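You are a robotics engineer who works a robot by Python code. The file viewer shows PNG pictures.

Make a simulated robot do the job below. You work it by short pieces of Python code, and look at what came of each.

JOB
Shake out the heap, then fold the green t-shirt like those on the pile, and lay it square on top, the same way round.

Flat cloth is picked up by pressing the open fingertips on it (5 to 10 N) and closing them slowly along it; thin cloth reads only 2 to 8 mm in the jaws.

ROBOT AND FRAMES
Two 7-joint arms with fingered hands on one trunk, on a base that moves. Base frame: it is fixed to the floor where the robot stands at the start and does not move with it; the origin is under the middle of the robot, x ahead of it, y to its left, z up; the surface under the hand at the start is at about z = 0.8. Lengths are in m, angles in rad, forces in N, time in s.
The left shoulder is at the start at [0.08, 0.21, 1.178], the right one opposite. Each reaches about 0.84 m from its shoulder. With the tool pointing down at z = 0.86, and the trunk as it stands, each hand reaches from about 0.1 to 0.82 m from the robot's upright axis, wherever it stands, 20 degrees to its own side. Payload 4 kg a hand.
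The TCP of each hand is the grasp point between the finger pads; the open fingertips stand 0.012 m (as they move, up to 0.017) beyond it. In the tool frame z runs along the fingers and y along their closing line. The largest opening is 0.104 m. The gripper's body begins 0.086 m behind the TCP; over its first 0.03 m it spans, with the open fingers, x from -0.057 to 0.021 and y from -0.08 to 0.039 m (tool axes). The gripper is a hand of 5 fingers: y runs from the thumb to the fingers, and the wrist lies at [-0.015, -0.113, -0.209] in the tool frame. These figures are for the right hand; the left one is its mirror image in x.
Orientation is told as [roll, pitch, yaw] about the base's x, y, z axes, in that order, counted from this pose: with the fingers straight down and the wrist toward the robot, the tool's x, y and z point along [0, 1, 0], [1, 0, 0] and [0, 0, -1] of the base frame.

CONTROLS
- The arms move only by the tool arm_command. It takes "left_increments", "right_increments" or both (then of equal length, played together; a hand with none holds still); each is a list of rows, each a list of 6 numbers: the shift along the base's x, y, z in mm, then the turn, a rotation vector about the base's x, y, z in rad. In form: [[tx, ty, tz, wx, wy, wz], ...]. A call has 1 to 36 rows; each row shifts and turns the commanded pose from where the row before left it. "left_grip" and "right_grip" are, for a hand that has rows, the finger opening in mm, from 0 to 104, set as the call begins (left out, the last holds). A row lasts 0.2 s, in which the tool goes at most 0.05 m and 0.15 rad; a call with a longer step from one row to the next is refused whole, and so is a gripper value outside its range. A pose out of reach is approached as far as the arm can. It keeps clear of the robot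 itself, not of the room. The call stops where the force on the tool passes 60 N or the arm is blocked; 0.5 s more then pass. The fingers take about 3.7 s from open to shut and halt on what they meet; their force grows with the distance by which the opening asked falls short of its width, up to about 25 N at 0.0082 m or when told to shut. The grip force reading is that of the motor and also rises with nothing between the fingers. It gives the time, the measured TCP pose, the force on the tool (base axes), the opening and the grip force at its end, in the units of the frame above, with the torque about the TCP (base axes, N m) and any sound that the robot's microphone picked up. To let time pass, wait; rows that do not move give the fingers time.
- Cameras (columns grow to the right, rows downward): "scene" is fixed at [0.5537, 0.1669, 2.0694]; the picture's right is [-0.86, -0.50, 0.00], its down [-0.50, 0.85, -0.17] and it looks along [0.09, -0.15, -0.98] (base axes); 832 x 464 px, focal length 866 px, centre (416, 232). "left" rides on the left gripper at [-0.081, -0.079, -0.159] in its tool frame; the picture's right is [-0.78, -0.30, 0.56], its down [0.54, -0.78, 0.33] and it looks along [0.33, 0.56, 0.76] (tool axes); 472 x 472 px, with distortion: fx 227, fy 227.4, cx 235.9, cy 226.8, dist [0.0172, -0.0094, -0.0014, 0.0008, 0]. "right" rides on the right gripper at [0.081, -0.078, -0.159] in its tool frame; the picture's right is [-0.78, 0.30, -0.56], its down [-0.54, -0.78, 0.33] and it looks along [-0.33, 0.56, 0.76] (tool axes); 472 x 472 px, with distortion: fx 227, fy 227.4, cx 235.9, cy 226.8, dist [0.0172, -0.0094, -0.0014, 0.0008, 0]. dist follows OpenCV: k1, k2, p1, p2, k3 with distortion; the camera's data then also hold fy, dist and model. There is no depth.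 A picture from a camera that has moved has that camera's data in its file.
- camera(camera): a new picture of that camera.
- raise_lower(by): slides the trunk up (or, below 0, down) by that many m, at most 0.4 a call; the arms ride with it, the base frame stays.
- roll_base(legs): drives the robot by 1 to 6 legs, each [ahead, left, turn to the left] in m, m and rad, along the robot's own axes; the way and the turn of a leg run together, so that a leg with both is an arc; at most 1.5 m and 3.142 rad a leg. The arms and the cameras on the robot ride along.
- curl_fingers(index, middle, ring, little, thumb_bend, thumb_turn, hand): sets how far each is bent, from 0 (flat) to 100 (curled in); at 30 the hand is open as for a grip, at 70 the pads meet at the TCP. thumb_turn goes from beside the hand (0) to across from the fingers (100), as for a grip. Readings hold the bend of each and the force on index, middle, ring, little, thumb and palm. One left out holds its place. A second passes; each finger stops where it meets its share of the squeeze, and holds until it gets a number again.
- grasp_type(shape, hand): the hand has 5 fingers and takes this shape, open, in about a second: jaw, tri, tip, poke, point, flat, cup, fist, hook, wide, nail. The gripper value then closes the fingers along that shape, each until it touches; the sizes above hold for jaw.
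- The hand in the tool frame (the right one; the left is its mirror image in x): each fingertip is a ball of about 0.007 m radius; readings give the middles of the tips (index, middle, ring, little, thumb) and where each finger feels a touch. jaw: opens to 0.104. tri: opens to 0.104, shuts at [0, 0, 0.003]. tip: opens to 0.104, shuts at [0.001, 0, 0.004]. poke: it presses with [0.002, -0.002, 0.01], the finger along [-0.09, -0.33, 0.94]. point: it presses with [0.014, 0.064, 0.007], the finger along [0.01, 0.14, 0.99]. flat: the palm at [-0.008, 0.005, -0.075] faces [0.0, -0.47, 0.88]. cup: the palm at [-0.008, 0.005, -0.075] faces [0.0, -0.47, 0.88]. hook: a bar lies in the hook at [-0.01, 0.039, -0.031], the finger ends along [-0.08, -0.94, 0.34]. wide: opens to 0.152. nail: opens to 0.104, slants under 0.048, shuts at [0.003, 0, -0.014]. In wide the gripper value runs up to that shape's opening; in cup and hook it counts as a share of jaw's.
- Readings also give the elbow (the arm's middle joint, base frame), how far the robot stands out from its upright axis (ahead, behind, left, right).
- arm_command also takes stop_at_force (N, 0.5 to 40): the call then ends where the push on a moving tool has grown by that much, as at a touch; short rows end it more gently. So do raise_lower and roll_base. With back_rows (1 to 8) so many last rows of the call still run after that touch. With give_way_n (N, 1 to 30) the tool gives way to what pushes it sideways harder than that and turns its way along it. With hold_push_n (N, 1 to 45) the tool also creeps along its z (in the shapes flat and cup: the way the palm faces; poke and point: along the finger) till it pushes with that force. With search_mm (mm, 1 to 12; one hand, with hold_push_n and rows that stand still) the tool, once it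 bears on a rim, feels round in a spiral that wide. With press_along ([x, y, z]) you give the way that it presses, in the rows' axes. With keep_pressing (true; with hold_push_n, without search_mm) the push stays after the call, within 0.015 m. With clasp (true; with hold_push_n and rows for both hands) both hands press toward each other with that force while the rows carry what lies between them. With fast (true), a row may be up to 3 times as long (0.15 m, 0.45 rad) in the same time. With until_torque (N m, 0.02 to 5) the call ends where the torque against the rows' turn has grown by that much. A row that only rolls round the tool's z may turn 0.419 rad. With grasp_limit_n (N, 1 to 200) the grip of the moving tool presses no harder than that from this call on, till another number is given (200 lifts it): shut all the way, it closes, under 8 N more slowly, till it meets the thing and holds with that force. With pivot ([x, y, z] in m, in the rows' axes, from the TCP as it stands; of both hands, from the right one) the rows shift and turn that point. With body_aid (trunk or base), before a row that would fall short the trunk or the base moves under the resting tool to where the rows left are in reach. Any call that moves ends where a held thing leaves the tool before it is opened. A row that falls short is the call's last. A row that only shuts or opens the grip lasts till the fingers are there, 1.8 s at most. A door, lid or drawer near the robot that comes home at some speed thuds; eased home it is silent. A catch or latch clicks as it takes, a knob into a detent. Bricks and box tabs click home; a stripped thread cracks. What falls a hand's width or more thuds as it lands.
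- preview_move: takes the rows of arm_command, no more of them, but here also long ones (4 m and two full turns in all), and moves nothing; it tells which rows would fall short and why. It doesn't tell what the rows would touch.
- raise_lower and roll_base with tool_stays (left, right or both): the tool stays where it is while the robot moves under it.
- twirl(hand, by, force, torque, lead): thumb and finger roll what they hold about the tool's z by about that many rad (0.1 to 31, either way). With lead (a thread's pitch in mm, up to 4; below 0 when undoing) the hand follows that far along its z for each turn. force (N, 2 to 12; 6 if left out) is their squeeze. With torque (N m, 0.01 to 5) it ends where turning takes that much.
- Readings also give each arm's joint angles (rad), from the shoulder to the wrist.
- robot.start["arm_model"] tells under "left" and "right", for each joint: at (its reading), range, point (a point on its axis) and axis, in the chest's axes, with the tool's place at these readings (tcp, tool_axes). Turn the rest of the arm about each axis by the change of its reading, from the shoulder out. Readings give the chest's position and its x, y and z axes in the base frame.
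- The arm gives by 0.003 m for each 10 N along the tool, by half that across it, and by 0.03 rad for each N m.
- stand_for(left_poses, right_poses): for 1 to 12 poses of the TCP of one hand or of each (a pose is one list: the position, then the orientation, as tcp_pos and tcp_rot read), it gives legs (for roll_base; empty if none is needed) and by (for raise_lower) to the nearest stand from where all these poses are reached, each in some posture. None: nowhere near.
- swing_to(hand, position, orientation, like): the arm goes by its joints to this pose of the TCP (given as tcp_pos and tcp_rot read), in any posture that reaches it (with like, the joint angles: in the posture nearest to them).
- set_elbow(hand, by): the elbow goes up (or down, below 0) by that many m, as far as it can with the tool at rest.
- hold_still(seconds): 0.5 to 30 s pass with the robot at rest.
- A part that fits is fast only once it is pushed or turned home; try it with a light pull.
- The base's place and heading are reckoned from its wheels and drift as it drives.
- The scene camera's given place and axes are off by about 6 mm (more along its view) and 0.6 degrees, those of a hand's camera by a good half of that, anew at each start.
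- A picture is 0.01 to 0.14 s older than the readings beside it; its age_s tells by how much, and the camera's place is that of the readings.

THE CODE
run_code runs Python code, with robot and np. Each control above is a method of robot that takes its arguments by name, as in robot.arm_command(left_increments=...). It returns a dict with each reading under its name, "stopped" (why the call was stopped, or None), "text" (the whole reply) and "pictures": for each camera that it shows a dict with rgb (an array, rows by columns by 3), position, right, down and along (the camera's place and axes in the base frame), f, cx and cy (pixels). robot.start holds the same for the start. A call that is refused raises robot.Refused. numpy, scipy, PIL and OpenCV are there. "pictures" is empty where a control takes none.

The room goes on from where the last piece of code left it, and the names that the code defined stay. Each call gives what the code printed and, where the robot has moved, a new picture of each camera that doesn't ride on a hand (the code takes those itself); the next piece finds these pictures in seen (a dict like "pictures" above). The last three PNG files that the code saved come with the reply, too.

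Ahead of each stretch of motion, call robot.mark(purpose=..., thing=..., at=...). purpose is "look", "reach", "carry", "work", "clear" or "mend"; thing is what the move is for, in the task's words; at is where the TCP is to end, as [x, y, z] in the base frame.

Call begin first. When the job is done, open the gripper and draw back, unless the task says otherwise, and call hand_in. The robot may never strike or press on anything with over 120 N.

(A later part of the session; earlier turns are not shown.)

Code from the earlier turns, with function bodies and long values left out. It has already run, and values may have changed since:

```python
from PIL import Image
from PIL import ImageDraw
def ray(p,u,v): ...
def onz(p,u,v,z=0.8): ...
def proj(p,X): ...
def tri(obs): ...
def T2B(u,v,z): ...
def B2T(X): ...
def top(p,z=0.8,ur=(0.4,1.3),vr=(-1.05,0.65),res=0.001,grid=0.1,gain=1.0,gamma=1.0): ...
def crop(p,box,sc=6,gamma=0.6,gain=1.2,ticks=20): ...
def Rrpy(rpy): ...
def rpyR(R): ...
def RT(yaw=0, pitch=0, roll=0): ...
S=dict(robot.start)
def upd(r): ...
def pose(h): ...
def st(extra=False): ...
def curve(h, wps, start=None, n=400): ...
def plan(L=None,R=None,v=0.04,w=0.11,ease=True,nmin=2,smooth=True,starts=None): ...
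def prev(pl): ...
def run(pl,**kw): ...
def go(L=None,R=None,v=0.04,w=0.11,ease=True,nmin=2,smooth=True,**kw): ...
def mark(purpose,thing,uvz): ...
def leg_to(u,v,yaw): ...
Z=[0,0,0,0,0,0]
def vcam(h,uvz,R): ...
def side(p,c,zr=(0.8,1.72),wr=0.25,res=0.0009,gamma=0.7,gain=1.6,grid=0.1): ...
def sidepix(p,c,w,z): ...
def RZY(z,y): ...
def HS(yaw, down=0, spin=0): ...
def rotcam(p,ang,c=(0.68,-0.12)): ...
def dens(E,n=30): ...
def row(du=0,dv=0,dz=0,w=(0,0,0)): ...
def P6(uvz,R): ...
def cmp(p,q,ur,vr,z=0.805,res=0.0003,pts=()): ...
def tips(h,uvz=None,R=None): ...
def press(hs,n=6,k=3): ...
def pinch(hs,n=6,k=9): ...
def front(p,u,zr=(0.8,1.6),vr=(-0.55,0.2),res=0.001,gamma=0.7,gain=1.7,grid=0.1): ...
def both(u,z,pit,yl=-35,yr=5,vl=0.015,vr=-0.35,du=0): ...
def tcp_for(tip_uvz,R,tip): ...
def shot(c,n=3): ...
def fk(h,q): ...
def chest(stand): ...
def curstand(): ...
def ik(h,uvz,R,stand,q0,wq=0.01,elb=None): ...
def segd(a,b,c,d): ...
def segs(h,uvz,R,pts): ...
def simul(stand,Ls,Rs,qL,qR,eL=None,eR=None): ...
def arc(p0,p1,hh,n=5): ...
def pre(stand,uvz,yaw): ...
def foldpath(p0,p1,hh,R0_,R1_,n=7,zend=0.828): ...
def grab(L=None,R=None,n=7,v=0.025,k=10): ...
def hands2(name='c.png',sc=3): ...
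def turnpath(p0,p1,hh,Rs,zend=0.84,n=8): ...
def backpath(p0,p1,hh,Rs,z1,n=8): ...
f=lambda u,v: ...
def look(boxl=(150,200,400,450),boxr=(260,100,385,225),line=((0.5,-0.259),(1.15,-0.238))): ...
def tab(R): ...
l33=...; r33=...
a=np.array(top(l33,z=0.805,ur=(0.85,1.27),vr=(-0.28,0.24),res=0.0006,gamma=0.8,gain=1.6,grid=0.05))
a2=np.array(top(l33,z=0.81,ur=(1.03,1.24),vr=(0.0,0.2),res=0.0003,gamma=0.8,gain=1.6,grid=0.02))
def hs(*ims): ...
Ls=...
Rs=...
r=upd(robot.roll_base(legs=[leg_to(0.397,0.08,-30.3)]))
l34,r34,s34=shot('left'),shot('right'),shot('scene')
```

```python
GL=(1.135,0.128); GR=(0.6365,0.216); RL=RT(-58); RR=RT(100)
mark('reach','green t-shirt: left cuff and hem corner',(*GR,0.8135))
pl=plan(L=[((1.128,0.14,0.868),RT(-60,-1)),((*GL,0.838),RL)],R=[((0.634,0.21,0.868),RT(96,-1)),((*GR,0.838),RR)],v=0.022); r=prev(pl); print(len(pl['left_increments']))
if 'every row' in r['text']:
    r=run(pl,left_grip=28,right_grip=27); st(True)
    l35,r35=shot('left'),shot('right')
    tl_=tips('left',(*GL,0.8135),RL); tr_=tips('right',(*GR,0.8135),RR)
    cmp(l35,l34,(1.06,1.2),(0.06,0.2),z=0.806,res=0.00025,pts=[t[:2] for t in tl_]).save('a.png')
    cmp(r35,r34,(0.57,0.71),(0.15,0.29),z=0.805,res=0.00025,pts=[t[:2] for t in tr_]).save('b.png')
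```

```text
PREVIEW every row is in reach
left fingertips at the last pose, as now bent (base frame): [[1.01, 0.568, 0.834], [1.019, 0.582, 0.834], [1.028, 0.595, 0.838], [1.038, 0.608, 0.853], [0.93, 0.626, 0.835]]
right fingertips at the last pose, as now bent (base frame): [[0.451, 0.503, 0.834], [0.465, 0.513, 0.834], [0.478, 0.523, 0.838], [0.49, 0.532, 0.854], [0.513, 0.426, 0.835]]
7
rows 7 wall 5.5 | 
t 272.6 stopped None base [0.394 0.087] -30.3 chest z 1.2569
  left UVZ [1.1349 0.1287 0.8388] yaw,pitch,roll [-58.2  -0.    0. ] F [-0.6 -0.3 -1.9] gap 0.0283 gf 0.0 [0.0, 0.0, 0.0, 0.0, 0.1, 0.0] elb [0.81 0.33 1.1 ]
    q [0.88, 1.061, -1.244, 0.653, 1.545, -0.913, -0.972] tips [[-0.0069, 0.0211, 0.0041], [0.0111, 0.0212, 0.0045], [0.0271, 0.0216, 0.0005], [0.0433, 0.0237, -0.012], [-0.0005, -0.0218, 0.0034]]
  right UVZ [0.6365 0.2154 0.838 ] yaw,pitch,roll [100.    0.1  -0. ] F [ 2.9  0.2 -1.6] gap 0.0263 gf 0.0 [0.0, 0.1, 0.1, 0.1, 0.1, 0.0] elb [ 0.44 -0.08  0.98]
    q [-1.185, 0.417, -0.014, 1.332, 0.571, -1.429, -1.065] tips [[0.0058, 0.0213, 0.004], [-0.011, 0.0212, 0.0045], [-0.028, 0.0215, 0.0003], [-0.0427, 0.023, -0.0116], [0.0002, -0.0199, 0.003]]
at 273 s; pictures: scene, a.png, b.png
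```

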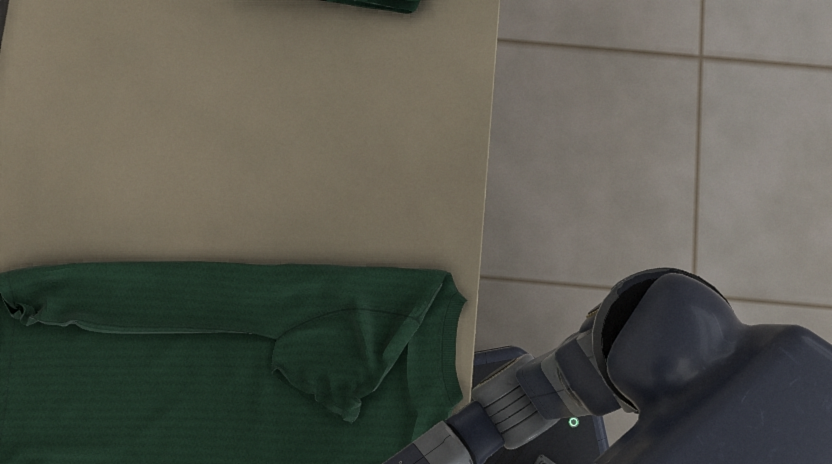

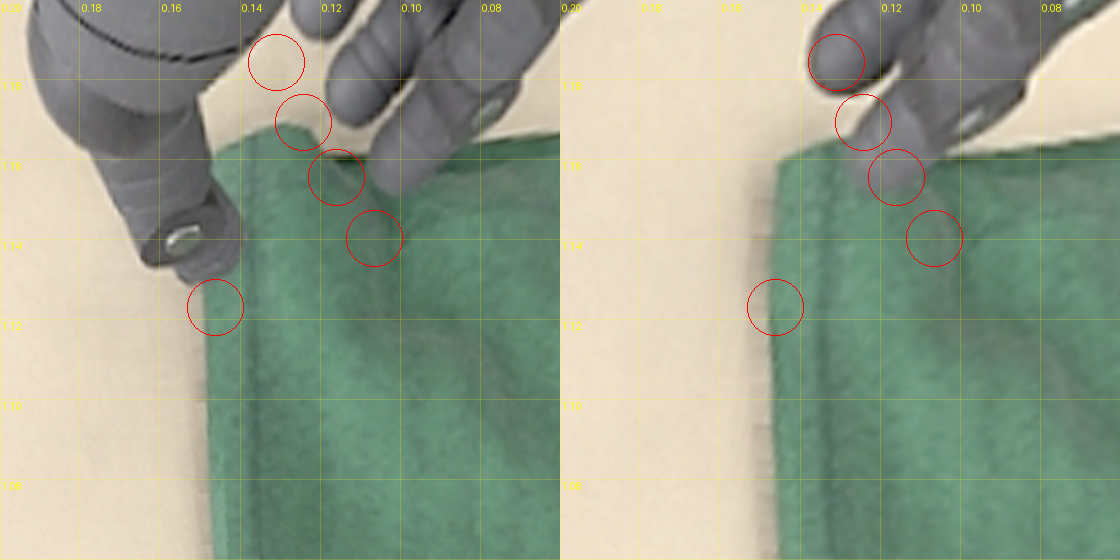

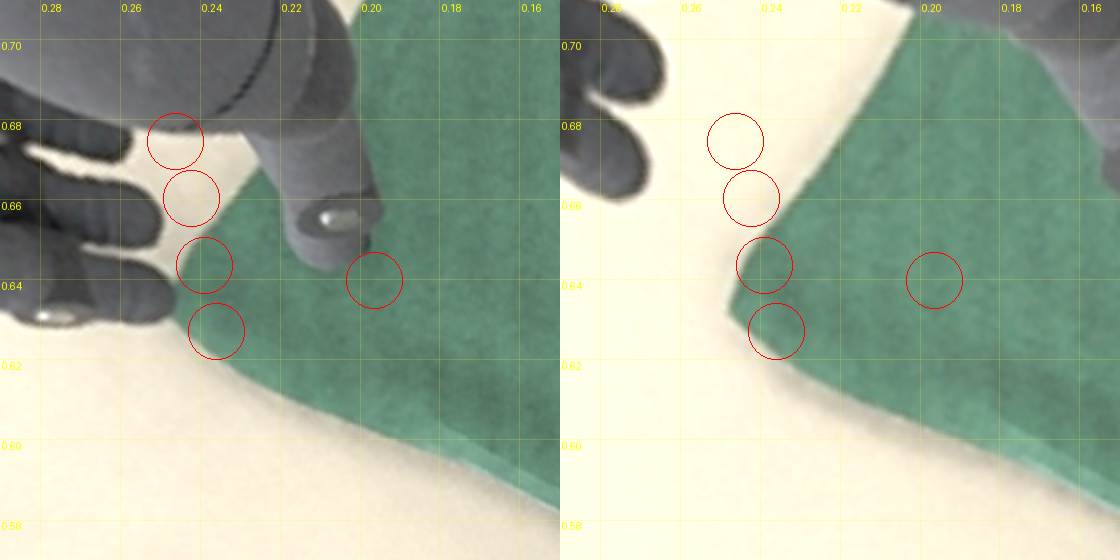

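```python
ok=grab(L=[((1.134,0.128,0.8135),RL)],R=[((*GR,0.8135),RR)],k=8); print(ok)
l,r_=hands2('c.png')
```

```text
rows 3 wall 8.8 | 
rows 3 wall 15.0 | 
t 274.5 stopped None base [0.394 0.087] -30.3 chest z 1.2574
  left UVZ [1.134  0.1275 0.8125] yaw,pitch,roll [-57.7   0.2   0. ] F [-0.6  0.5  5.1] gap 0.0286 gf 0.0 [0.0, 0.1, 0.0, 0.0, 0.0, 0.0] elb [0.81 0.32 1.1 ]
  right UVZ [0.6364 0.2171 0.8134] yaw,pitch,roll [100.   -0.1  -0.1] F [ 1.1 -0.7  6. ] gap 0.0286 gf 0.0 [0.0, 0.0, 0.0, 0.0, 0.0, 0.0] elb [ 0.44 -0.08  0.97]
rows 8 wall 144.8 | 
t 277.9 stopped None base [0.394 0.087] -30.3 chest z 1.2573
  left UVZ [1.1347 0.1268 0.8135] yaw,pitch,roll [-57.8   0.2   0.2] F [1.2 0.2 7.5] gap 0.0 gf 24.6 [0.1, 0.0, 0.0, 0.0, 0.0, 0.0] elb [0.81 0.32 1.1 ]
    q [0.833, 1.037, -1.244, 0.555, 1.597, -0.864, -1.054] tips [[-0.0071, 0.0038, 0.0044], [0.0082, 0.003, 0.0052], [0.0286, -0.0001, -0.0004], [0.0427, 0.0016, -0.0107], [-0.0005, -0.0073, 0.0045]]
  right UVZ [0.6369 0.2167 0.8137] yaw,pitch,roll [100.   -0.2  -0.1] F [ 1.  -1.4  6.7] gap 0.0 gf 24.7 [0.1, 0.0, 0.0, 0.1, 0.1, 0.0] elb [ 0.44 -0.08  0.97]
    q [-1.185, 0.41, -0.019, 1.258, 0.572, -1.36, -1.105] tips [[0.0081, 0.0034, 0.0052], [-0.0111, 0.0024, 0.0041], [-0.0273, -0.0004, 0.0005], [-0.0428, 0.0018, -0.0121], [0.0002, -0.0067, 0.0034]]
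True
at 278 s; pictures: scene, c.png
```

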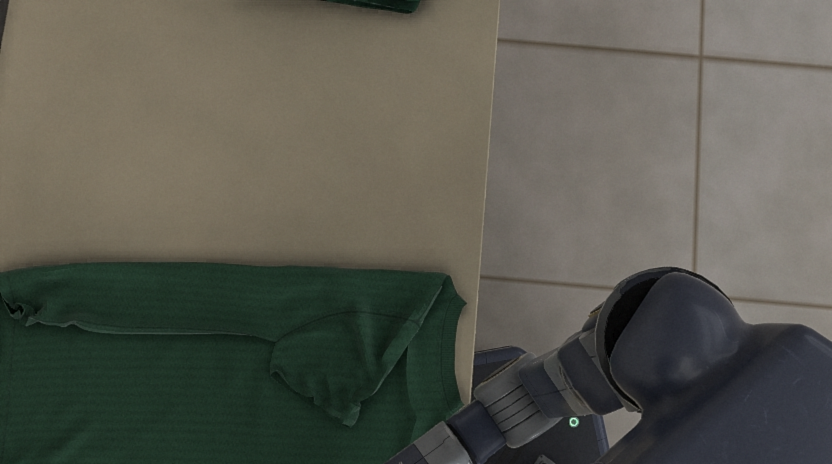

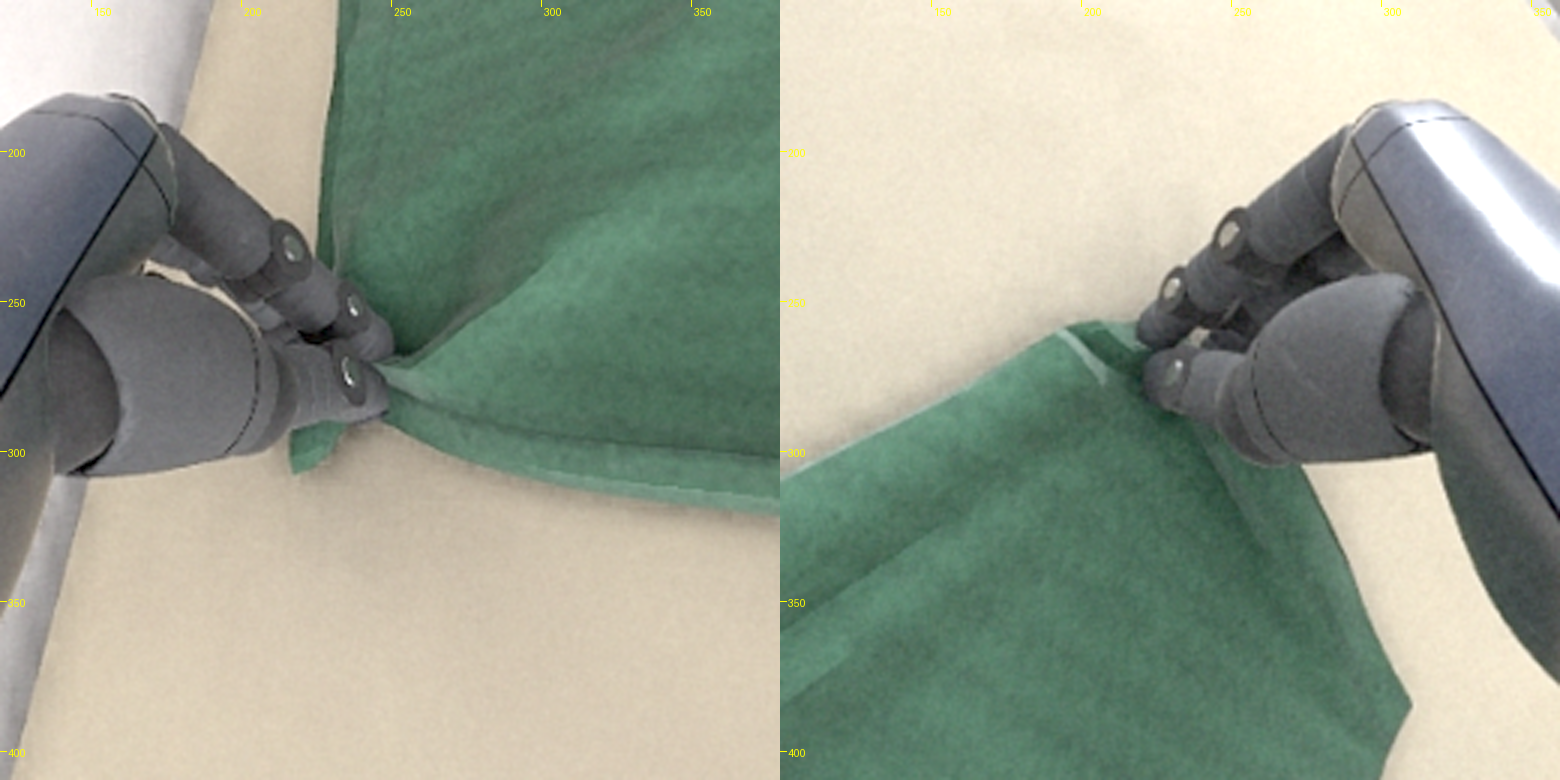

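```python
Lp=[((1.134,0.123,0.834),RT(-42,3)),((1.134,0.108,0.847),RT(-15,8)),((1.136,0.085,0.85),RT(5,10)),((1.139,0.062,0.847),RT(18,12)),((1.142,0.042,0.843),RT(24,12))]
Rp=[((0.638,0.198,0.868),RT(88,3)),((0.643,0.125,0.922),RT(68,8)),((0.65,0.025,0.932),RT(48,10)),((0.657,-0.07,0.90),RT(32,10)),((0.662,-0.115,0.85),RT(22,8))]
mark('work','green t-shirt: fold the left side in',(0.662,-0.13,0.84))
pl=plan(L=Lp,R=Rp,v=0.035,w=0.12); r=prev(pl); print(len(pl['left_increments']))
def lookL(line=((0.5,0.0),(1.15,0.04))):
    l,r_,s=shot('left'),shot('right'),shot('scene')
    hs(crop(l,(0,0,472,472),2,0.7,1.6,50),crop(r_,(0,0,472,472),2,0.7,1.6,50)).save('c.png')
    ims=[]
    for p in(s,r_,l):
        im=top(p,z=0.808,ur=(0.45,1.25),vr=(-0.3,0.16),res=0.0008,gamma=0.7,gain=1.45,grid=0.05); d=ImageDraw.Draw(im)
        g=lambda u,v:((0.16-v)/0.0008,(1.25-u)/0.0008)
        if line: d.line([g(*line[0]),g(*line[1])],fill='red')
        ims.append(im)
    hs(*ims).save('a.png'); return l,r_,s
if 'every row' in r['text']:
    r=run(pl); st(True); l36,r36,s36=lookL()
```

```text
PREVIEW every row is in reach
left fingertips at the last pose, as now bent (base frame): [[1.022, 0.524, 0.835], [1.01, 0.533, 0.833], [0.993, 0.543, 0.838], [0.98, 0.552, 0.85], [1.01, 0.52, 0.831]]
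right fingertips at the last pose, as now bent (base frame): [[0.645, 0.187, 0.842], [0.658, 0.171, 0.842], [0.668, 0.159, 0.846], [0.679, 0.149, 0.858], [0.643, 0.173, 0.841]]
16
rows 16 wall 417.0 | 
t 282.5 stopped None base [0.394 0.087] -30.3 chest z 1.2572
  left UVZ [1.1406 0.0426 0.8375] yaw,pitch,roll [24.  11.7  0.1] F [-1.6  0.9 -1. ] gap 0.0 gf 25.2 [0.0, 0.0, 0.0, 0.1, 0.0, 0.1] elb [0.8  0.22 1.07]
    q [0.447, 0.913, -1.171, 0.808, -0.033, -1.197, 1.513] tips [[-0.0082, 0.0039, 0.0052], [0.0086, 0.0028, 0.0045], [0.0286, -0.0001, -0.0004], [0.0427, 0.0016, -0.0107], [0.0012, 0.0014, 0.0027]]
  right UVZ [ 0.6614 -0.1152  0.8464] yaw,pitch,roll [22.1  8.2  0. ] F [1.7 0.6 0.3] gap 0.0 gf 25.6 [0.0, 0.0, 0.1, 0.1, 0.0, 0.1] elb [ 0.24 -0.16  0.98]
    q [-0.794, -0.354, 0.374, 2.023, 0.511, -0.99, -0.552] tips [[0.0081, 0.0034, 0.0052], [-0.0118, 0.0021, 0.0042], [-0.0286, -0.0001, 0.0011], [-0.0428, 0.0018, -0.0121], [-0.0013, -0.0062, 0.0032]]
at 283 s; pictures: scene, c.png, a.png
```

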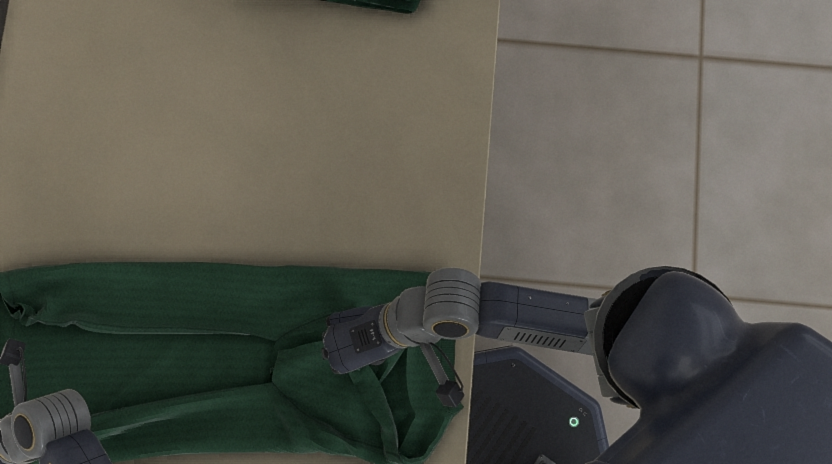

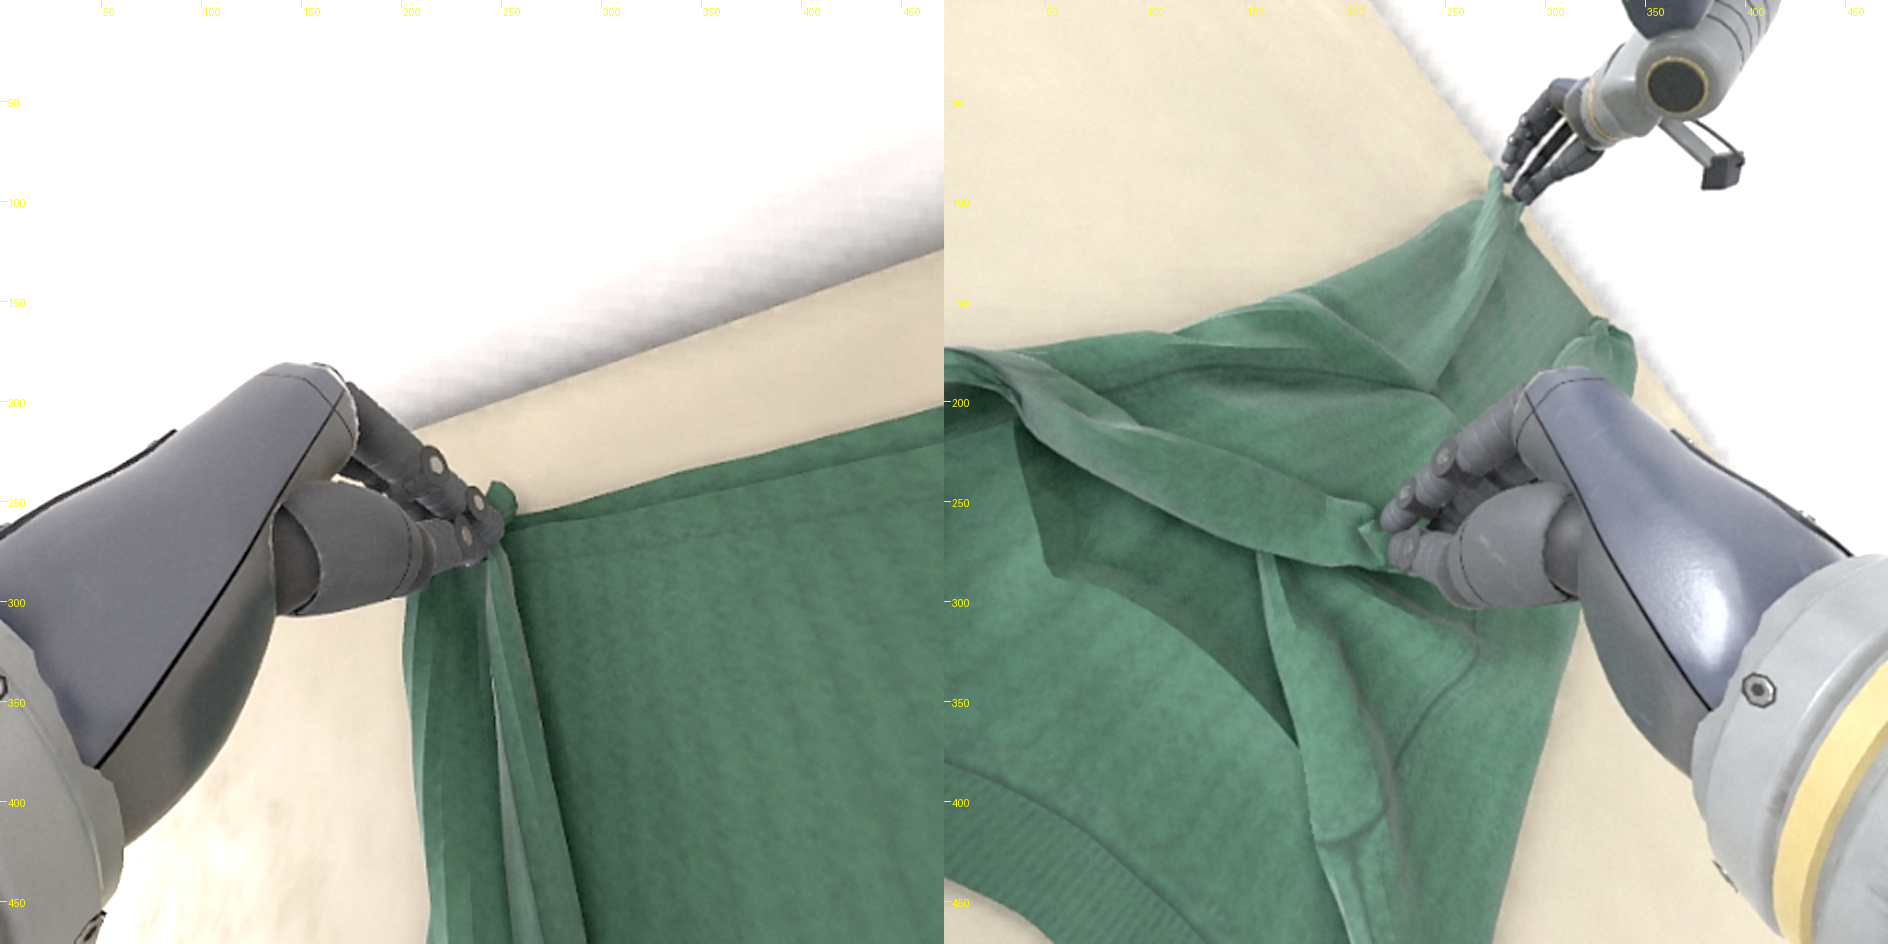

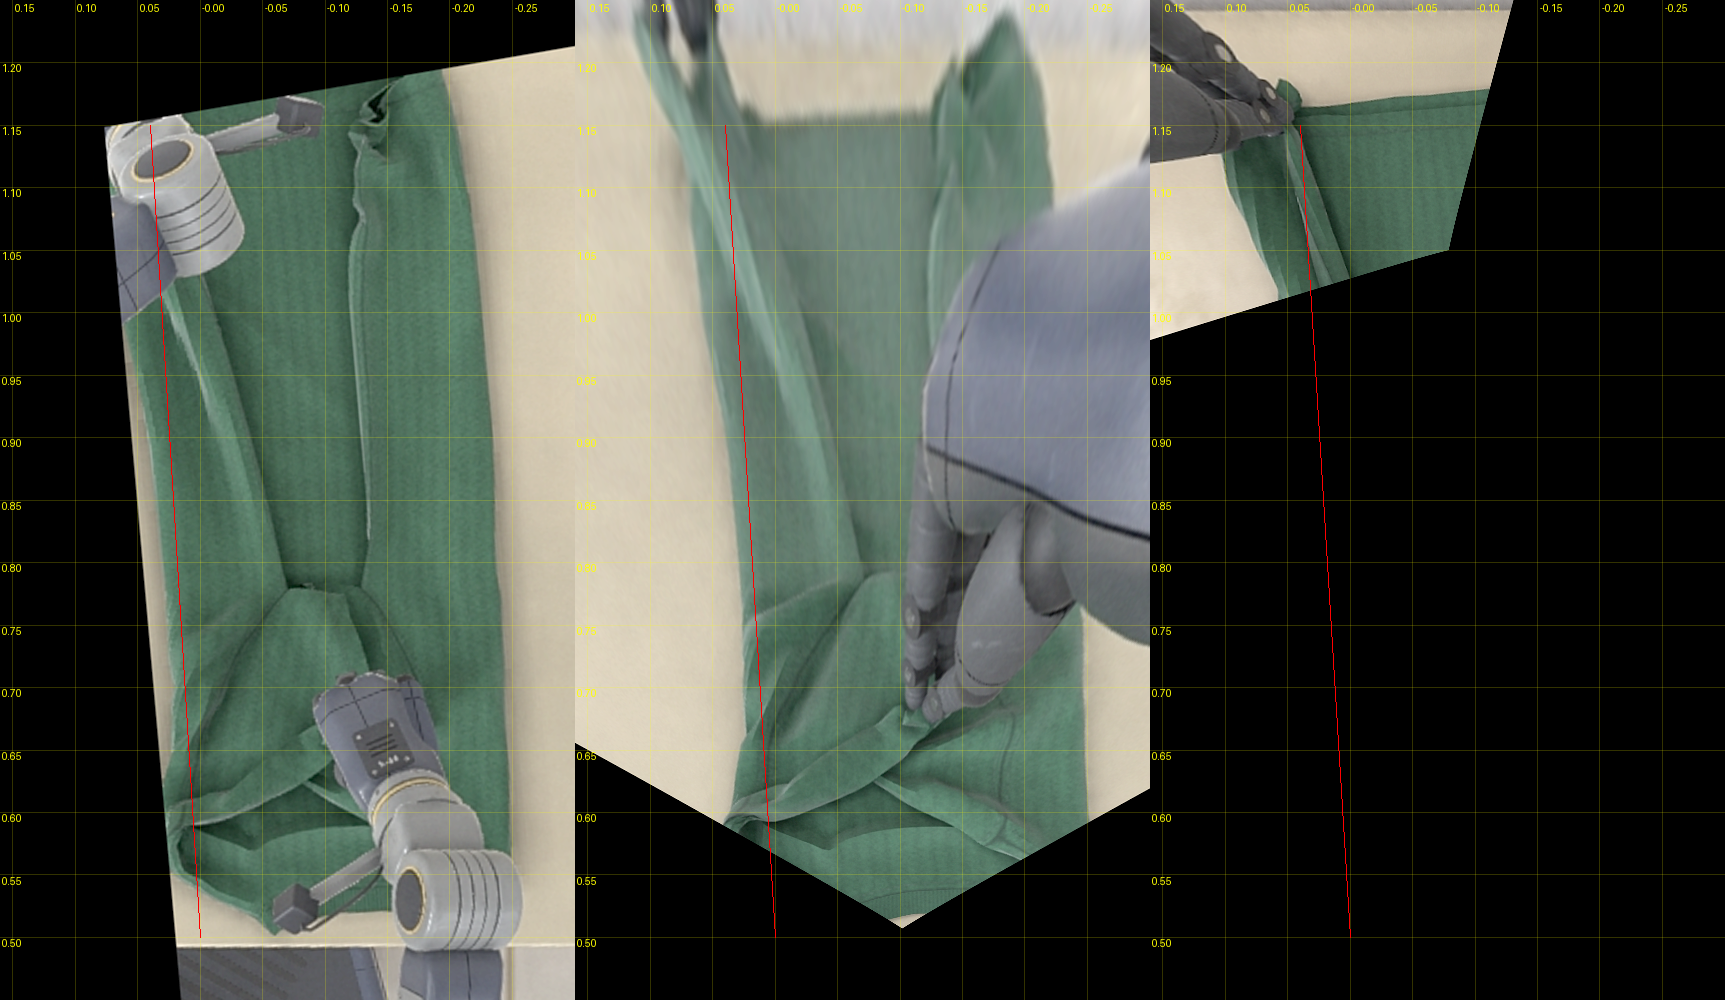

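```python
Lp=[((1.145,0.005,0.837),RT(22,12)),((1.149,-0.022,0.834),RT(18,12))]
Rp=[((0.669,-0.13,0.842),RT(22,8)),((0.674,-0.142,0.834),RT(22,8))]
mark('work','green t-shirt: fold the left side in',(0.674,-0.142,0.834))
pl=plan(L=Lp,R=Rp,v=0.018,w=0.12); r=prev(pl); print(len(pl['left_increments']))
if 'every row' in r['text']:
    r=run(pl); st(True); l37,r37,s37=lookL(((0.5,0.008),(1.15,0.045)))
```

```text
PREVIEW every row is in reach
left fingertips at the last pose, as now bent (base frame): [[1.058, 0.467, 0.83], [1.046, 0.479, 0.83], [1.03, 0.49, 0.834], [1.018, 0.5, 0.846], [1.05, 0.472, 0.831]]
right fingertips at the last pose, as now bent (base frame): [[0.668, 0.168, 0.829], [0.682, 0.153, 0.83], [0.691, 0.14, 0.833], [0.702, 0.13, 0.846], [0.667, 0.154, 0.83]]
6
rows 6 wall 83.6 | 
t 284.2 stopped None base [0.394 0.087] -30.3 chest z 1.2572
  left UVZ [ 1.1493 -0.0217  0.8342] yaw,pitch,roll [18.2 12.1 -0.1] F [ 0.8  1.5 -1.7] gap 0.0 gf 24.7 [0.0, 0.1, 0.1, 0.0, 0.0, 0.0] elb [0.81 0.17 1.08]
    q [0.244, 0.984, -1.131, 0.586, -0.003, -1.077, 1.508] tips [[-0.0078, 0.0038, 0.0041], [0.0086, 0.0028, 0.0045], [0.0286, -0.0001, -0.0004], [0.0427, 0.0016, -0.0107], [0.0012, 0.0014, 0.0027]]
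  right UVZ [ 0.6741 -0.1422  0.834 ] yaw,pitch,roll [22.   8.2  0.1] F [ 1.8 -1.6  0.5] gap 0.0 gf 25.2 [0.0, 0.1, 0.0, 0.0, 0.0, 0.0] elb [ 0.25 -0.15  0.98]
    q [-0.777, -0.295, 0.468, 1.937, 0.6, -1.021, -0.686] tips [[0.0081, 0.0034, 0.0052], [-0.0118, 0.0021, 0.0042], [-0.0286, -0.0001, 0.0011], [-0.0428, 0.0018, -0.0121], [-0.0013, -0.0062, 0.0032]]
at 284 s; pictures: scene, c.png, a.png
```

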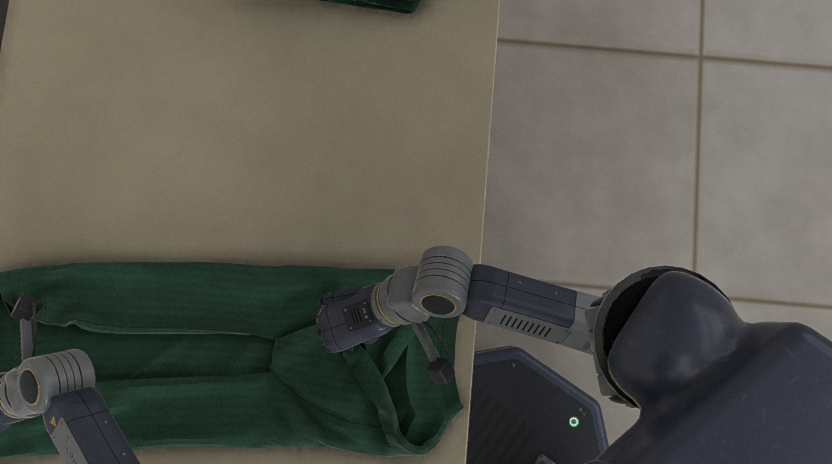

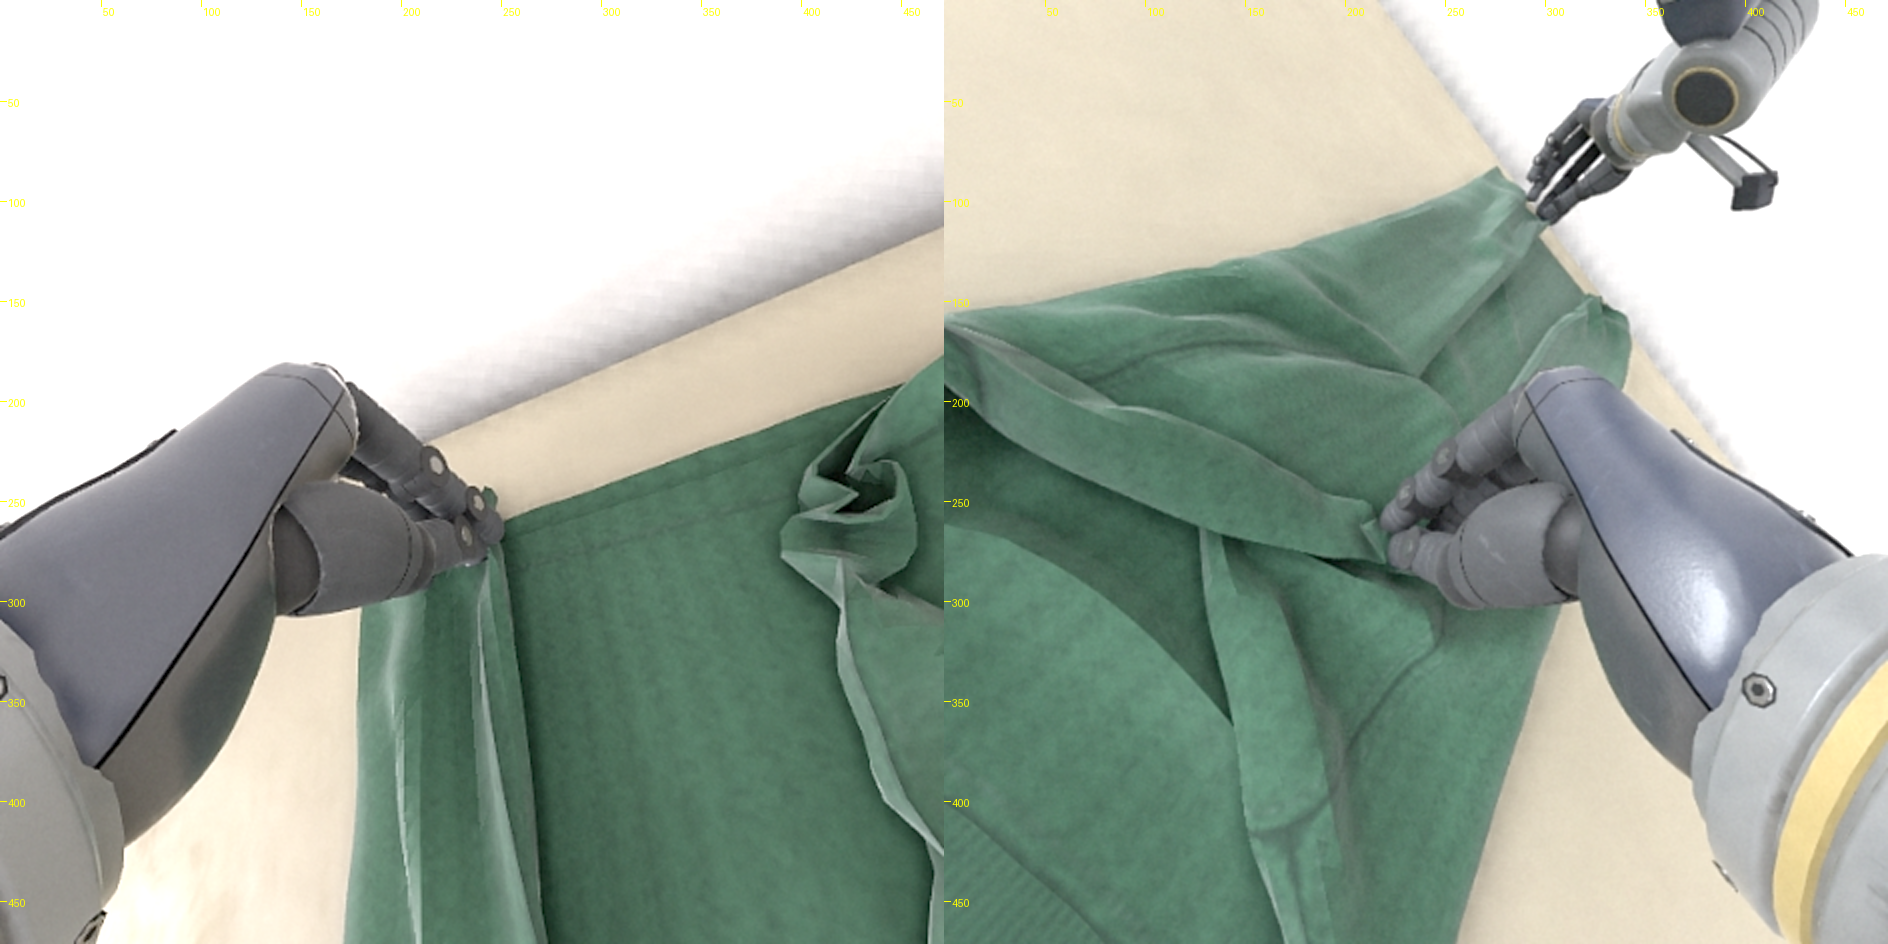

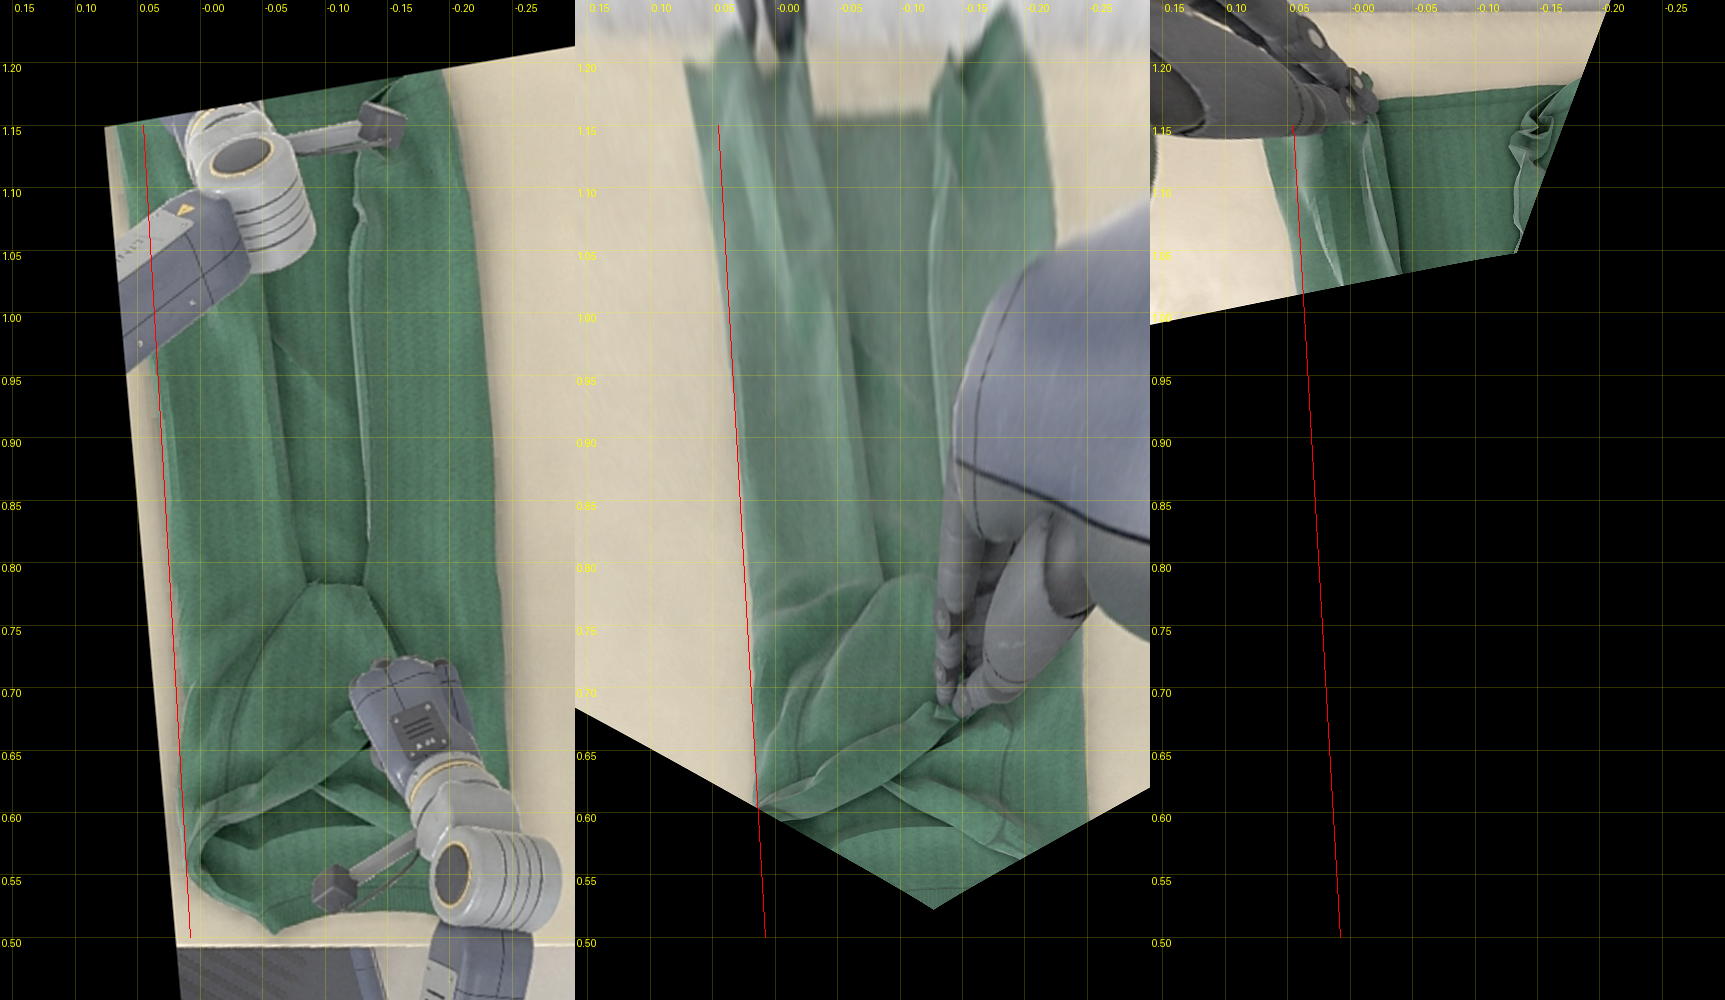

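```python
mark('work','green t-shirt: fold the left side in',(1.15,-0.04,0.826))
pl=plan(L=[((1.15,-0.04,0.826),RT(14,12))],R=[((0.668,-0.146,0.83),RT(22,8))],v=0.012,ease=False); r=prev(pl)
if 'every row' in r['text']:
    r=run(pl)
    if not r['stopped']:
        mark('clear','green t-shirt',(0.66,-0.15,0.90))
        r=run({'left_increments':[Z,Z,row(0,0,0.004),row(-0.002,0,0.012),row(-0.008,0,0.022),row(-0.012,0,0.022),row(-0.008,0,0.01)],'right_increments':[Z,Z,row(0,-0.002,0.004),row(0,-0.003,0.012),row(0,-0.002,0.022),row(0,0,0.022),row(0,0,0.01)]},left_grip=40,right_grip=40)
    st(True); l38,r38,s38=lookL(((0.5,0.008),(1.15,0.045)))
```

```text
PREVIEW every row is in reach
left fingertips at the last pose, as now bent (base frame): [[1.066, 0.45, 0.823], [1.055, 0.463, 0.822], [1.04, 0.475, 0.826], [1.029, 0.486, 0.838], [1.058, 0.455, 0.823]]
right fingertips at the last pose, as now bent (base frame): [[0.664, 0.162, 0.825], [0.678, 0.147, 0.826], [0.687, 0.134, 0.829], [0.698, 0.124, 0.842], [0.663, 0.148, 0.826]]
rows 2 wall 70.0 | 
rows 7 wall 83.7 | 
t 288.0 stopped None base [0.394 0.087] -30.3 chest z 1.2564
  left UVZ [ 1.1201 -0.0401  0.8957] yaw,pitch,roll [14.1 12.   0. ] F [-0.9 -0.1 -2.6] gap 0.0396 gf 0.0 [0.0, 0.1, 0.1, 0.0, 0.0, 0.0] elb [0.81 0.2  1.08]
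    q [0.353, 0.986, -1.154, 0.925, 0.026, -1.283, 1.401] tips [[-0.0068, 0.0273, 0.0038], [0.0107, 0.0269, 0.004], [0.0276, 0.0277, 0.0008], [0.0432, 0.0301, -0.0125], [-0.0003, -0.0278, 0.0031]]
  right UVZ [ 0.6676 -0.1529  0.8996] yaw,pitch,roll [22.   7.6 -0.2] F [ 2.2 -0.3 -0.6] gap 0.0403 gf 0.0 [0.0, 0.1, 0.0, 0.0, 0.0, 0.0] elb [ 0.28 -0.15  0.97]
    q [-0.749, -0.211, 0.546, 2.121, 0.576, -1.302, -0.637] tips [[0.006, 0.0276, 0.0035], [-0.0117, 0.0274, 0.0033], [-0.0278, 0.0285, 0.0009], [-0.0441, 0.0302, -0.0125], [-0.0002, -0.0282, 0.0036]]
at 288 s; pictures: scene, c.png, a.png
```

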